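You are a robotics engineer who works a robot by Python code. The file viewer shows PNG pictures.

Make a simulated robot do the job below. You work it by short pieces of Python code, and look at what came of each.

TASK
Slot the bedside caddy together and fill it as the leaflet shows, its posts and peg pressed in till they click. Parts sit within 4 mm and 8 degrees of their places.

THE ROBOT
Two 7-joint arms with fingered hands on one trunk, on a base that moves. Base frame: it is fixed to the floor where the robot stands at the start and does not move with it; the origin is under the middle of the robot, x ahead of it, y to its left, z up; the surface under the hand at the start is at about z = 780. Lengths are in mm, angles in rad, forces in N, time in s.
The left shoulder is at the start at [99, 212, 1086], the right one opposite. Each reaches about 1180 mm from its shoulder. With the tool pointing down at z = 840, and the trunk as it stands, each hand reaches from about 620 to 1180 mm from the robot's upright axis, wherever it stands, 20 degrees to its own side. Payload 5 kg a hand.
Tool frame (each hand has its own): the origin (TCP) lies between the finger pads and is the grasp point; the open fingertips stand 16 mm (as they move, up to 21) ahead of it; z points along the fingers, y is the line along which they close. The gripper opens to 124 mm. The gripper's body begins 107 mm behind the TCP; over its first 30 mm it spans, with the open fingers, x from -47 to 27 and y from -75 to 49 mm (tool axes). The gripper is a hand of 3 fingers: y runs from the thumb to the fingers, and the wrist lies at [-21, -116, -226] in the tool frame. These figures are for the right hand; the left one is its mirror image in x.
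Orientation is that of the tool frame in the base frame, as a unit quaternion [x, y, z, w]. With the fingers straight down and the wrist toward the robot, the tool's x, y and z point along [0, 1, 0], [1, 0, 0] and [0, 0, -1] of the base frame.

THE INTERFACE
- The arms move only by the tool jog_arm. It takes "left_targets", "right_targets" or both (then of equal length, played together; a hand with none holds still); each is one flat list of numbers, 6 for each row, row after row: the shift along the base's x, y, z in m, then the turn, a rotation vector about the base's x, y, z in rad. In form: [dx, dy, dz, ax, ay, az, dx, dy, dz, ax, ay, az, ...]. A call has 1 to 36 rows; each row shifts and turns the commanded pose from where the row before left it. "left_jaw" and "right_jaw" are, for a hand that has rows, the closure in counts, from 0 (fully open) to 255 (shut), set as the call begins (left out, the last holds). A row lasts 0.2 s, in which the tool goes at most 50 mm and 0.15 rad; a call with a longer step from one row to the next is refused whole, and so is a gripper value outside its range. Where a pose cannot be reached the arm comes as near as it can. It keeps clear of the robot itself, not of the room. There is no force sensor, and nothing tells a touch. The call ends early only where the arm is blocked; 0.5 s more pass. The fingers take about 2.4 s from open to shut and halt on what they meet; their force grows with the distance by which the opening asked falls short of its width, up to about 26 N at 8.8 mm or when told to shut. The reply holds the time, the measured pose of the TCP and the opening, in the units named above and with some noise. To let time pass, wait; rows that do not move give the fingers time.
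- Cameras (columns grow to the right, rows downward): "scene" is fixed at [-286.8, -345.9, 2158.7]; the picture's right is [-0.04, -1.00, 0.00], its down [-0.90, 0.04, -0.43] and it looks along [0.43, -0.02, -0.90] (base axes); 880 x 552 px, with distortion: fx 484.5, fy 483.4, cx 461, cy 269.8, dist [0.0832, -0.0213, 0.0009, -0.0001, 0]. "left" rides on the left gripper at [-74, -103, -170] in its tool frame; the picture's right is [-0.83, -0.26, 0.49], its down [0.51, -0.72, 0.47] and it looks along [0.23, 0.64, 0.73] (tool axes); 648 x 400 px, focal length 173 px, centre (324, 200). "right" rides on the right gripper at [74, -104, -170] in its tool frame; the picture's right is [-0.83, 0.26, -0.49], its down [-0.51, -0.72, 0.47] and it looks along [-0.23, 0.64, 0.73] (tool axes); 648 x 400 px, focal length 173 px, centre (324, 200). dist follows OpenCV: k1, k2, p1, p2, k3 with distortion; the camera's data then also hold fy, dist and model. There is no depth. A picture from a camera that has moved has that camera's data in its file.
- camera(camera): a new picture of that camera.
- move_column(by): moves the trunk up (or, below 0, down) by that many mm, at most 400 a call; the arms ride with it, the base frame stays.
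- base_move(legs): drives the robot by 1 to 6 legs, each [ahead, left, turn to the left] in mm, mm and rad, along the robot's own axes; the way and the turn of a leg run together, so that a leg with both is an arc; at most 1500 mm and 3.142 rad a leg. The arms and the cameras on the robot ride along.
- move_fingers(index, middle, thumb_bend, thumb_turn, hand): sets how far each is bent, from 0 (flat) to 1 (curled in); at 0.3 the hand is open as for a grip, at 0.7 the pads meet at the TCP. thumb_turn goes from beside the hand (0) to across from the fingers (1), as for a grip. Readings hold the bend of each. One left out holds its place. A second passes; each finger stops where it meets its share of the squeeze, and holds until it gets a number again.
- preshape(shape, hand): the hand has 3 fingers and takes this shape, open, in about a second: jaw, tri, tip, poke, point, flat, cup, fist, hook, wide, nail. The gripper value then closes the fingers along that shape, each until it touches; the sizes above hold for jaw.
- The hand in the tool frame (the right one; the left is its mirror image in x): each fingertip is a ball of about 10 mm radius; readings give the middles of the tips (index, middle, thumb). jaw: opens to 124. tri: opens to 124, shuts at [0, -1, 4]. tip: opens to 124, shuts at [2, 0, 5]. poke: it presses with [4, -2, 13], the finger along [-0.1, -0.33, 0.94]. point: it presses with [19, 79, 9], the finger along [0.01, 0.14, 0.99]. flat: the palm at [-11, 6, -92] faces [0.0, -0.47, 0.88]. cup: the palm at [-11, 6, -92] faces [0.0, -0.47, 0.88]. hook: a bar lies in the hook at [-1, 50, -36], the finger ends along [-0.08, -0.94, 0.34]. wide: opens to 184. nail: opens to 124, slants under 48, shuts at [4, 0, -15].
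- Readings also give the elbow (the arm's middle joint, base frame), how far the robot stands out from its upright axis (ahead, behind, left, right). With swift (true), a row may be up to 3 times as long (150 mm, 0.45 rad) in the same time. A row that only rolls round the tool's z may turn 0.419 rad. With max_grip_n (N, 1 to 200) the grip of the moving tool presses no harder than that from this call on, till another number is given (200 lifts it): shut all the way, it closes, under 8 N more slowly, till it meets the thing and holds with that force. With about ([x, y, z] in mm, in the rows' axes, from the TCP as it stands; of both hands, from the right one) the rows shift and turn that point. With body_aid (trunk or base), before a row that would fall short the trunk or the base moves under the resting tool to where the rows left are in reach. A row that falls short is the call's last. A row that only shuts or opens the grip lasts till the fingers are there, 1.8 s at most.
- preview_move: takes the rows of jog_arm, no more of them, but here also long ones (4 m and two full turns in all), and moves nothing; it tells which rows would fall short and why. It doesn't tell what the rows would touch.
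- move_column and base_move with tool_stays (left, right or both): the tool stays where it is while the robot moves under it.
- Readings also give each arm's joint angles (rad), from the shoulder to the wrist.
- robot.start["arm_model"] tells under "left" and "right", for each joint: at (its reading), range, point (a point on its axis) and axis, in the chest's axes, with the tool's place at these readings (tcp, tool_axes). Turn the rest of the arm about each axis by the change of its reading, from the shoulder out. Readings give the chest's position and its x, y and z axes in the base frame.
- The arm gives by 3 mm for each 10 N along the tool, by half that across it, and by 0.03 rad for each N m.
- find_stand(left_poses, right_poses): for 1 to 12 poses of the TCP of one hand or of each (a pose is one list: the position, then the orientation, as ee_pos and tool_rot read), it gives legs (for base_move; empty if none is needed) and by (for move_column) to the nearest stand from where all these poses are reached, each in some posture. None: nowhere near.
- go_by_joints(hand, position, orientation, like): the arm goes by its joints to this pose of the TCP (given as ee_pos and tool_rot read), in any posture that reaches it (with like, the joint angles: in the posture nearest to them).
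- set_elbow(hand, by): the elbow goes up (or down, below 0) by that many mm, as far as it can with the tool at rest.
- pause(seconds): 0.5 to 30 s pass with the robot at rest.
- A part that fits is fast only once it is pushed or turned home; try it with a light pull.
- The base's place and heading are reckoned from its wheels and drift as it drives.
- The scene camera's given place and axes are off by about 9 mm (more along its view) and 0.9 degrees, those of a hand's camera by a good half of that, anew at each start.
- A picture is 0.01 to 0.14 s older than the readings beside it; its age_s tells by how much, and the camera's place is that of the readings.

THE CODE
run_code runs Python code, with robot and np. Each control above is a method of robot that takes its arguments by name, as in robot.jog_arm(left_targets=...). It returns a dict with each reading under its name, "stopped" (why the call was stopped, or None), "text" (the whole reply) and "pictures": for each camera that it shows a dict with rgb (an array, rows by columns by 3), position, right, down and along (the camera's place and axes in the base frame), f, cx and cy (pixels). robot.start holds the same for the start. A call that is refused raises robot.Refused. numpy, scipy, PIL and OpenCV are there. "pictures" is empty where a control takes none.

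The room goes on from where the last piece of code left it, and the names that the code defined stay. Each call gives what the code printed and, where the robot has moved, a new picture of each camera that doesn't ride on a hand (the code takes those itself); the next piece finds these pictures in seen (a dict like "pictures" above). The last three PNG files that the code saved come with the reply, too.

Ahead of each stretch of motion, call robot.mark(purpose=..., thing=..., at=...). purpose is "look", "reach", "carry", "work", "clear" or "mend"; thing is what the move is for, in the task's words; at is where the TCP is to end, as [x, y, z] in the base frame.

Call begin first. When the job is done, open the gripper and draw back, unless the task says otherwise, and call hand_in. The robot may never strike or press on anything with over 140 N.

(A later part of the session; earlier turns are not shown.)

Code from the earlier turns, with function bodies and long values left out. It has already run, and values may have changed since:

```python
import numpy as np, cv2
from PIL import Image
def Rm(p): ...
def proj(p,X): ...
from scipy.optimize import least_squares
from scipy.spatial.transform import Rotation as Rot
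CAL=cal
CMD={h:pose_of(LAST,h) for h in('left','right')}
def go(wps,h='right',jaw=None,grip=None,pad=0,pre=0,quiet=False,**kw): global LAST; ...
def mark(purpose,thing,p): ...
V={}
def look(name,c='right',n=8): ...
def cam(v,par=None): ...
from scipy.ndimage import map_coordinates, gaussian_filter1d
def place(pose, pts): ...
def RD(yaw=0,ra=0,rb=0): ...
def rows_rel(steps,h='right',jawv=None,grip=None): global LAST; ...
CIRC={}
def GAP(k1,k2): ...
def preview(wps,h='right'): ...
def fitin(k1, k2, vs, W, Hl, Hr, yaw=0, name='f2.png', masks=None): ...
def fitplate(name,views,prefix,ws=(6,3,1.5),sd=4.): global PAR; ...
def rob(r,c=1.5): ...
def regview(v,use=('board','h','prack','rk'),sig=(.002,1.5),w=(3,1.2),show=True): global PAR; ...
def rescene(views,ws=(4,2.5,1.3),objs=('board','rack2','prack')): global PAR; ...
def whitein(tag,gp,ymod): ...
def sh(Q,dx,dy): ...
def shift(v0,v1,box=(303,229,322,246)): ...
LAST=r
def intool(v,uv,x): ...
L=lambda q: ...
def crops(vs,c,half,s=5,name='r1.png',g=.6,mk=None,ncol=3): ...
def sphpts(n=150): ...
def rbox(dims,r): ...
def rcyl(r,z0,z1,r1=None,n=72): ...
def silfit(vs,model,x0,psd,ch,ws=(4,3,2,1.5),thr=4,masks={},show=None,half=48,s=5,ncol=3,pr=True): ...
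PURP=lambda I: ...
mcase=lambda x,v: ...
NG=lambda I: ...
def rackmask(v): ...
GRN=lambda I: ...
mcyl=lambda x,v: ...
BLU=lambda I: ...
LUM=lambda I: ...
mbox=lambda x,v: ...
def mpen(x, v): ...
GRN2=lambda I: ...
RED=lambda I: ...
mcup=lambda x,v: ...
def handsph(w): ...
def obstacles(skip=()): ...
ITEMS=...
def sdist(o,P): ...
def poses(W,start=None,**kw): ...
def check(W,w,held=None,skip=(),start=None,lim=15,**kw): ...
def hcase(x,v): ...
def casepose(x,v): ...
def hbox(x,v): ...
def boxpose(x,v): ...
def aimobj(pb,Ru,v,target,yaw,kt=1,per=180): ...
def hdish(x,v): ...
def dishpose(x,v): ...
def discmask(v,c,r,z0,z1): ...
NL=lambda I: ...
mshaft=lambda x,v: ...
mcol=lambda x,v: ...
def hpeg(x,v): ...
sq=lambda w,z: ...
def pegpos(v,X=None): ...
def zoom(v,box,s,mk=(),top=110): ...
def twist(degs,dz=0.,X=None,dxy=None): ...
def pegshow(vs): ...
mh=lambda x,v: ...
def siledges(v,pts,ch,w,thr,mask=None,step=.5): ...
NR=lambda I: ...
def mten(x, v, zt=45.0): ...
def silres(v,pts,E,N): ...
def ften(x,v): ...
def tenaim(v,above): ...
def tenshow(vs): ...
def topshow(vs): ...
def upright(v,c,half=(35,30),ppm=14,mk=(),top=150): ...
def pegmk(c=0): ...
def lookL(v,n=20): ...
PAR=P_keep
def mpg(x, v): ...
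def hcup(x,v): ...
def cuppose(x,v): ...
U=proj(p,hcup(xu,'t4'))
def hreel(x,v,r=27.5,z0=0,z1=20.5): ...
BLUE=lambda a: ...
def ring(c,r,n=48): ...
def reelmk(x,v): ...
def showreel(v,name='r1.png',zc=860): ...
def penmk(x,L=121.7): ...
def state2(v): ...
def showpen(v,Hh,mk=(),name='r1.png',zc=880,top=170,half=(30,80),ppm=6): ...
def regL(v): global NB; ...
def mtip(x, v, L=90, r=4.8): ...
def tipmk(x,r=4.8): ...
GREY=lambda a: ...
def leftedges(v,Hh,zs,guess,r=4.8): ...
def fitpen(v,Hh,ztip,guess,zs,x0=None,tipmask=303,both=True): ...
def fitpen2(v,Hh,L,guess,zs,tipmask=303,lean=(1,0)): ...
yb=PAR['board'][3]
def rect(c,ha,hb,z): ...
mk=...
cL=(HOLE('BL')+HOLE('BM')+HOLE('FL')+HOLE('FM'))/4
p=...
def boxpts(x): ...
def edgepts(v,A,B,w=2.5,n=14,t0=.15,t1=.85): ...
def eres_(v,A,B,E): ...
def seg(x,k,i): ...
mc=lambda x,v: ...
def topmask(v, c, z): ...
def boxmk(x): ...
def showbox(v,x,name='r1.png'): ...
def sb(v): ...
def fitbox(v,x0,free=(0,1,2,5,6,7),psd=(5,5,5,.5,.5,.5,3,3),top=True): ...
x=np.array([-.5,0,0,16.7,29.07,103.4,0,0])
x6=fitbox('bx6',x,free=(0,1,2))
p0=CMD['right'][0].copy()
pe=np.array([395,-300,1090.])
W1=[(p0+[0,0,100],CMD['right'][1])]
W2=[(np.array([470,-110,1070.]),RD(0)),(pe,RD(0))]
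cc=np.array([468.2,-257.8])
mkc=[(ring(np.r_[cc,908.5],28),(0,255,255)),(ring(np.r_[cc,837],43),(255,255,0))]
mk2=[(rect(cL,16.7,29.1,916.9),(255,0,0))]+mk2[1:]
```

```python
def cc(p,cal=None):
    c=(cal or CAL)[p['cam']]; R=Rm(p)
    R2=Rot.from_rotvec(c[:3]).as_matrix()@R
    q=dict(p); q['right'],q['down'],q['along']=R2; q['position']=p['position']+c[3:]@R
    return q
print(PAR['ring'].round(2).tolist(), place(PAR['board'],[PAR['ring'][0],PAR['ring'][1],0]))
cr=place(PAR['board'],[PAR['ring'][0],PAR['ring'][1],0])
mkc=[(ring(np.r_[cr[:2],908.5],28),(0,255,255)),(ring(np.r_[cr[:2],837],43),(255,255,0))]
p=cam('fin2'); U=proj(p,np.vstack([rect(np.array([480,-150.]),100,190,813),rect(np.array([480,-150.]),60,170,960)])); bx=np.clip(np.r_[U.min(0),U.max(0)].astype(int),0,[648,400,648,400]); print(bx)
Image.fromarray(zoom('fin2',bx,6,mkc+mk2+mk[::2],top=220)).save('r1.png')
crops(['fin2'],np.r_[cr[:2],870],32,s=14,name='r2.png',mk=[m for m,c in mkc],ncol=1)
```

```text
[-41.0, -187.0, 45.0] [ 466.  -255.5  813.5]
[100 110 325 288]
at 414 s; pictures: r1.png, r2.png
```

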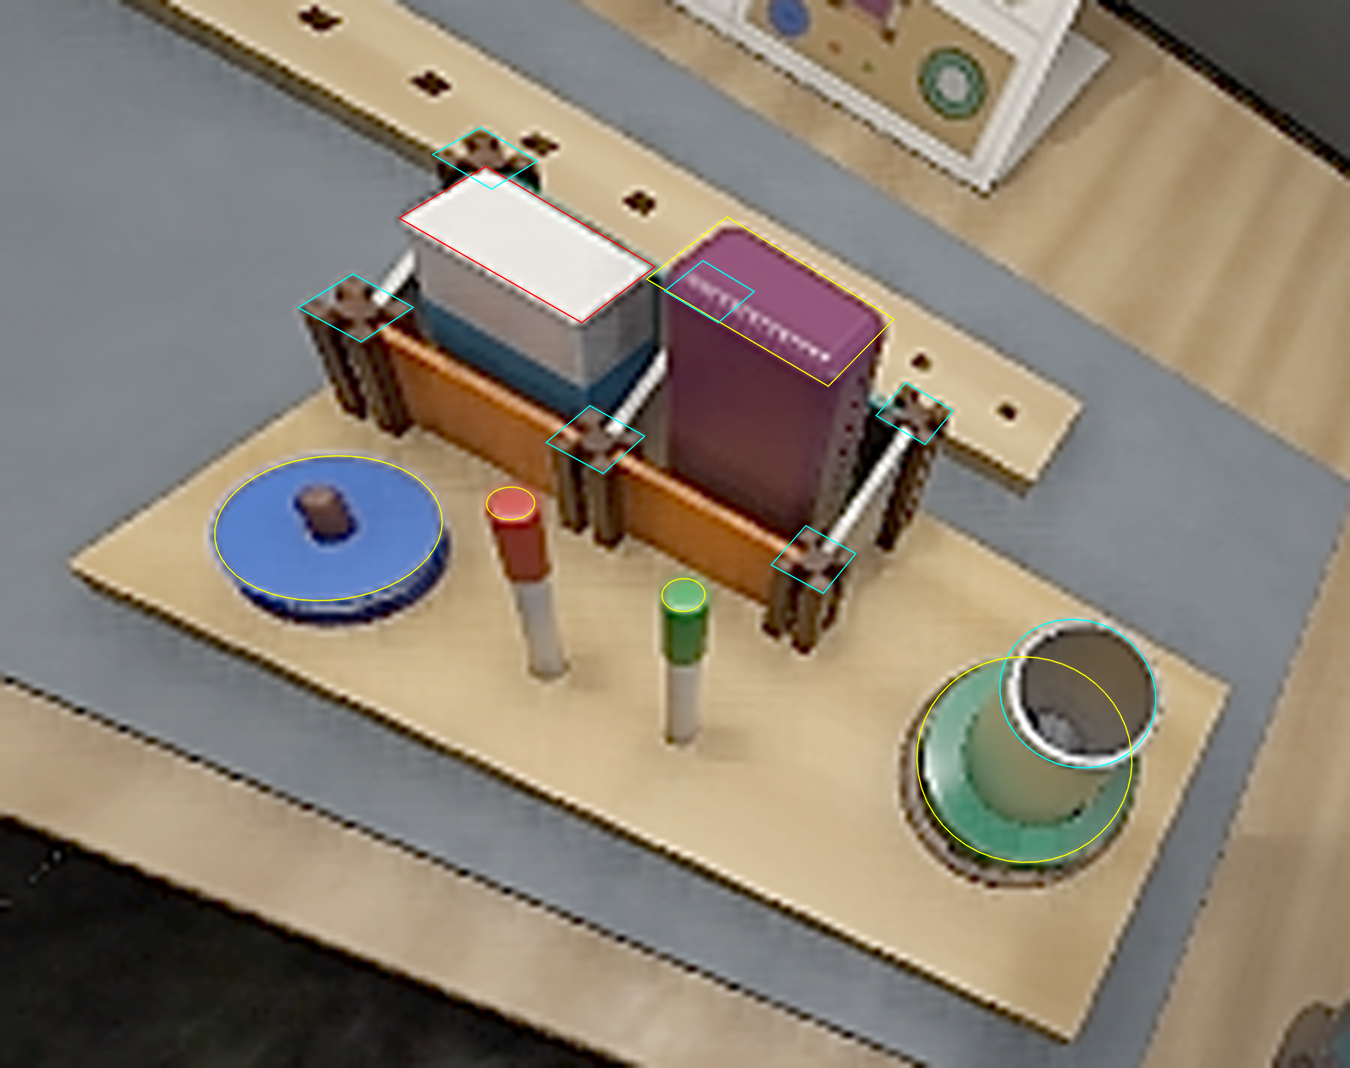

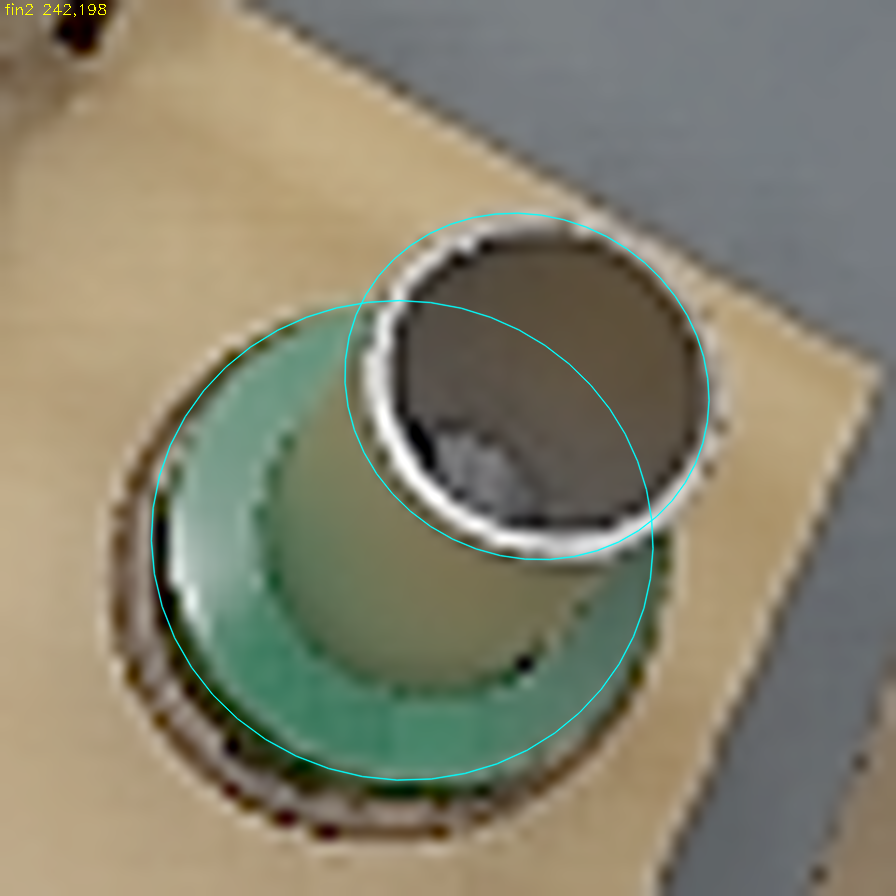

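```python
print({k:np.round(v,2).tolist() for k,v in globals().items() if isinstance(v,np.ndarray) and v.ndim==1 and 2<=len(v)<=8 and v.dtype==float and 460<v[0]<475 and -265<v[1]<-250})
def circfit(v,c,z,r,arc,ch,sign,w=1.6):
    p=cam(v); I=ch(V[v]['rgb'].astype(float)); x=np.array([c[0],c[1],r]); t=np.radians(np.linspace(*arc,60)); D=np.c_[np.cos(t),np.sin(t),0*t]
    for it in range(3):
        o=np.arange(-4.5,4.51,.1); P=np.r_[x[:2],z]+(x[2]+o)[None,:,None]*D[:,None]; U=proj(p,P); pr=map_coordinates(I,[U[...,1],U[...,0]],order=3); g=sign*gaussian_filter1d(pr,8,axis=1,order=1); g[:,abs(o)>w*2/(1+it*.5)]=-1e9
        E=P[np.arange(len(t)),g.argmax(1)][:,:2]
        x=least_squares(lambda y:np.r_[(np.linalg.norm(E-y[:2],axis=1)-y[2])/.4,(y[2]-r)/2],x,loss='soft_l1').x
    print(v,z,x.round(2).tolist(),'res',np.median(abs(np.linalg.norm(E-x[:2],axis=1)-x[2])).round(2)); return x
c0=np.array([468.3,-257.9]); LUM=lambda a:a.mean(2)
xcup=circfit('fin2',c0,908.5,24.5,(0,355),LUM,1)
xd=circfit('fin2',c0,837,43,(60,290),lambda a:a[...,1]-a[...,0],-1)
xr_=circfit('fin2',c0,816,50,(70,290),lambda a:a[...,0]+a[...,1],1)
crops(['fin2','pr1'],np.r_[c0,850],42,s=10,name='r2.png',mk=[ring(np.r_[c0,908.5],28),ring(np.r_[c0,837],43),ring(np.r_[c0,816],xr_[2])],ncol=2)
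```

```text
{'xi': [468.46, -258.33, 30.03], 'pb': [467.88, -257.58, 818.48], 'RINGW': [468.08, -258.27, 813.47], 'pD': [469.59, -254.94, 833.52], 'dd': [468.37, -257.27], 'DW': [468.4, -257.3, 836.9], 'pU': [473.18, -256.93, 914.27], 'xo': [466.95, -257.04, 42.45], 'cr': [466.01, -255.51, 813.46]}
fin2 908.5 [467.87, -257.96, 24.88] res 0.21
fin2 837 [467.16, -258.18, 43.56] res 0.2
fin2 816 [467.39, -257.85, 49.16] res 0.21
at 414 s; pictures: r2.png
```

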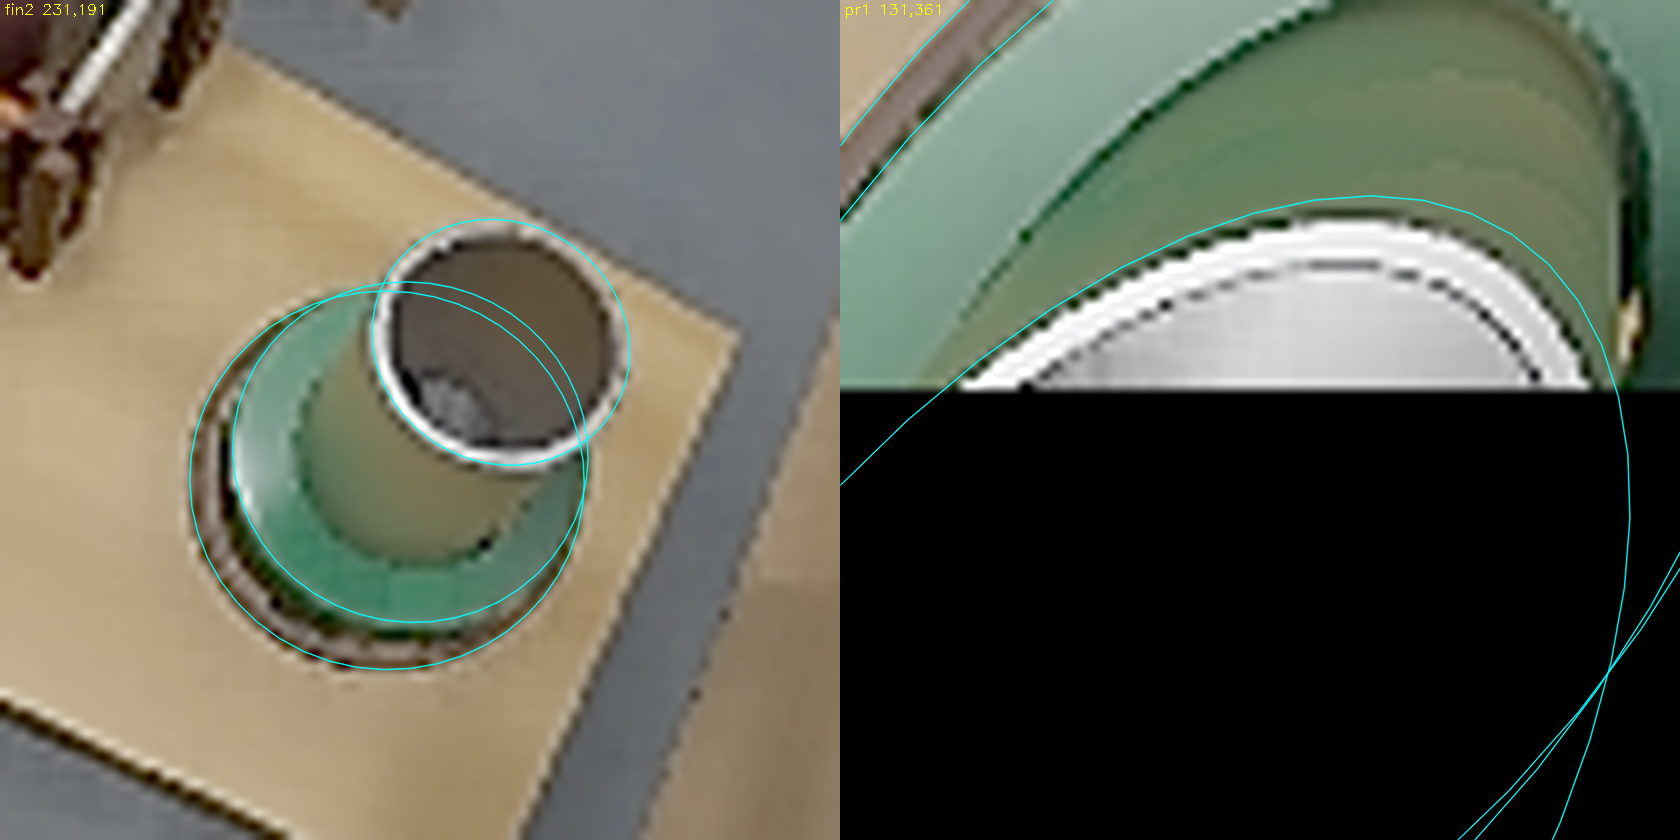

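```python
WL=[(np.array([412,205,960.]),RD(-10,0,-50)),(np.array([390,380,1020.]),RD(-5,0,-30))]
preview(WL,h='left')
```

```text
left hand would fall short: row 2 (row 2: joint 4 at its end (1 is at the shoulder); short by 186.0 mm and 0.349 rad; another posture of the arm reaches the last pose; with body_aid the robot looks for a place from which the rows are in reach)
left fingertips at the last pose, as now bent (base frame): [[371.0, 447.0, 1052.0], [369.0, 472.0, 1053.0], [246.0, 444.0, 983.0]]
at 414 s; pictures: scene
```

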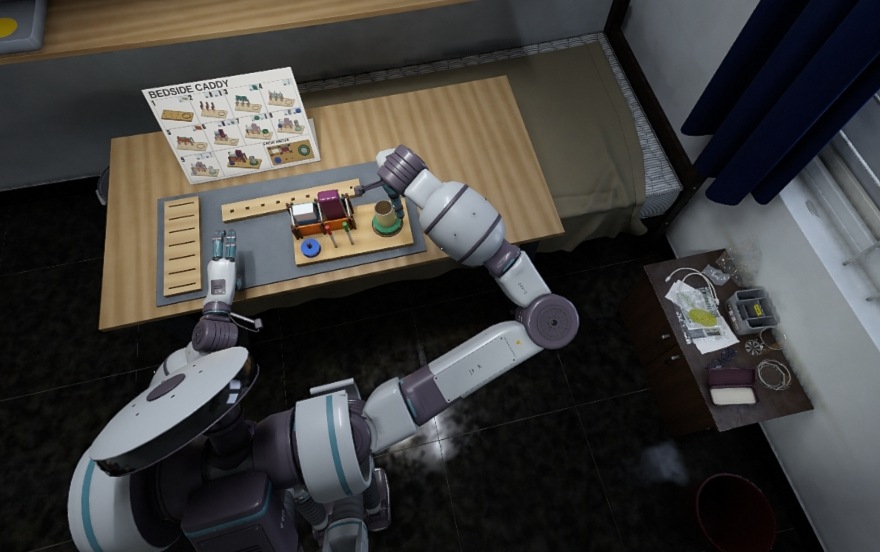

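```python
RL=CMD['left'][1]
for WL in([(np.array([425,215,960.]),RL),(np.array([430,300,1010.]),RL)],[(np.array([425,215,950.]),RL),(np.array([420,320,990.]),RD(-5,0,-50))],[(np.array([425,230,960.]),RL),(np.array([400,420,965.]),RD(-5,0,-30))]):
    preview(WL,h='left')
```

```text
every row is in reach
left fingertips at the last pose, as now bent (base frame): [[408.0, 367.0, 1064.0], [407.0, 392.0, 1068.0], [321.0, 384.0, 952.0]]
left hand would fall short: row 2 (row 2: joint 4 at its end (1 is at the shoulder); short by 63.0 mm and 0.07 rad; the last pose is in reach with the trunk moved by 50.0 mm; with body_aid the robot looks for a place from which the rows are in reach)
left fingertips at the last pose, as now bent (base frame): [[398.0, 392.0, 1042.0], [396.0, 416.0, 1043.0], [303.0, 394.0, 935.0]]
left hand would fall short: row 2 (row 2: joint 4 at its end (1 is at the shoulder); short by 168.0 mm and 0.384 rad; another posture of the arm reaches the last pose; with body_aid the robot looks for a place from which the rows are in reach)
left fingertips at the last pose, as now bent (base frame): [[373.0, 488.0, 997.0], [371.0, 513.0, 998.0], [247.0, 485.0, 928.0]]
at 414 s; pictures: scene
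```

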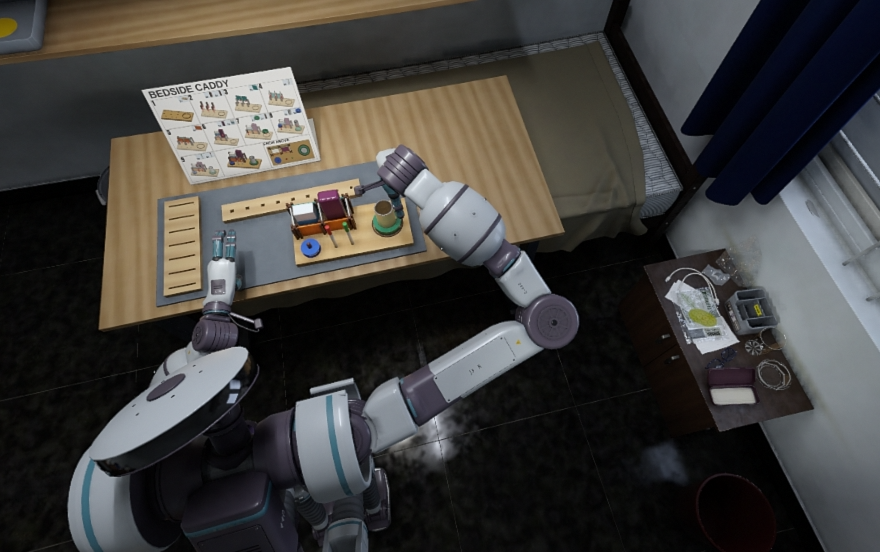

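```python
WL=[(np.array([425,205,955.]),RL),(np.array([430,290,1010.]),RL)]
mark('clear','bedside caddy',WL[-1][0]); go(WL,h='left',blend=35,pad=1)
look('fin3',n=16); regview('fin3')
Image.fromarray(zoom('fin3',bx,6,mk2+mk[::2]+[(ring(np.r_[c0,908.5],28),(0,255,255))],top=220)).save('r1.png')
print({k:LAST[k] for k in LAST if 'opening' in k})
```

```text
t=416.0 stop=None pos [ 431.3  288.2 1010.6] dev [ 1.3 -1.8  0.6] rot dev [0.02, 0.16, -0.3] open 123.7 tips [[-9.7, 70.6, 4.0], [16.2, 71.8, 4.5], [-0.2, -72.0, 2.0]]
fin3 view corr [0.17, -0.02, -0.0] [0.87, 1.03, -1.01] n 237 res 0.09
{'left_opening': 123.7, 'right_opening': 118.9}
at 416 s; pictures: scene, r1.png
```

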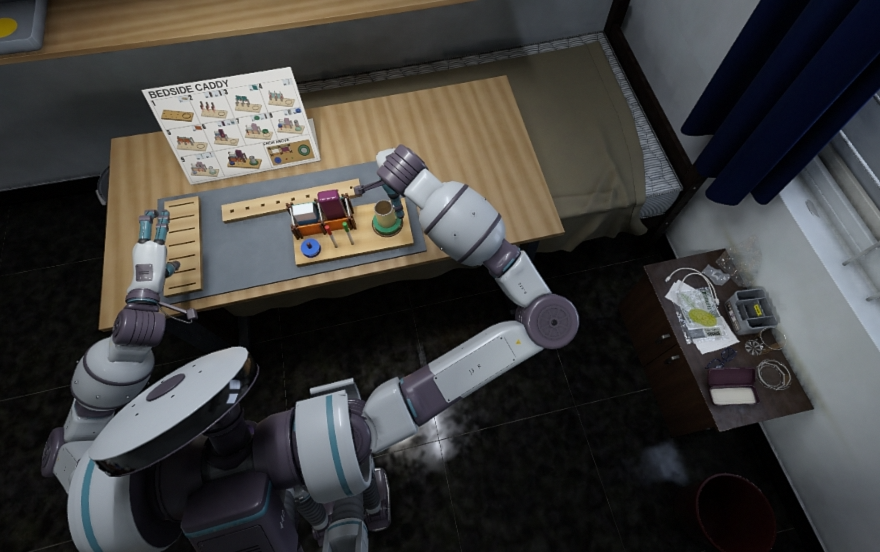

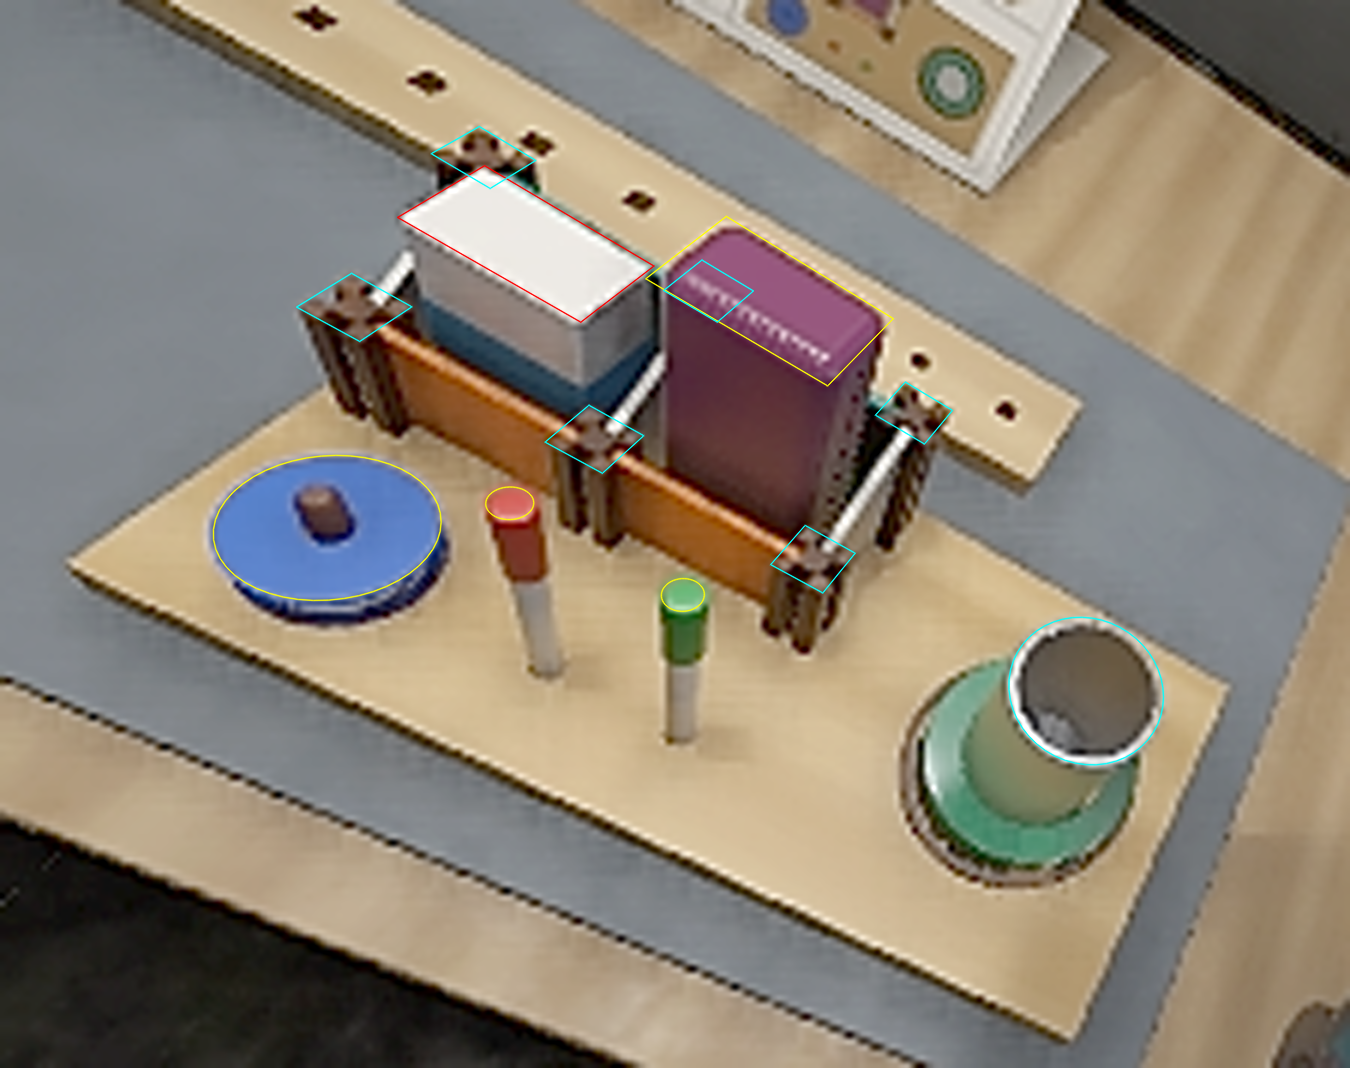

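Request:
hand_in()

```text
Handed in.
```

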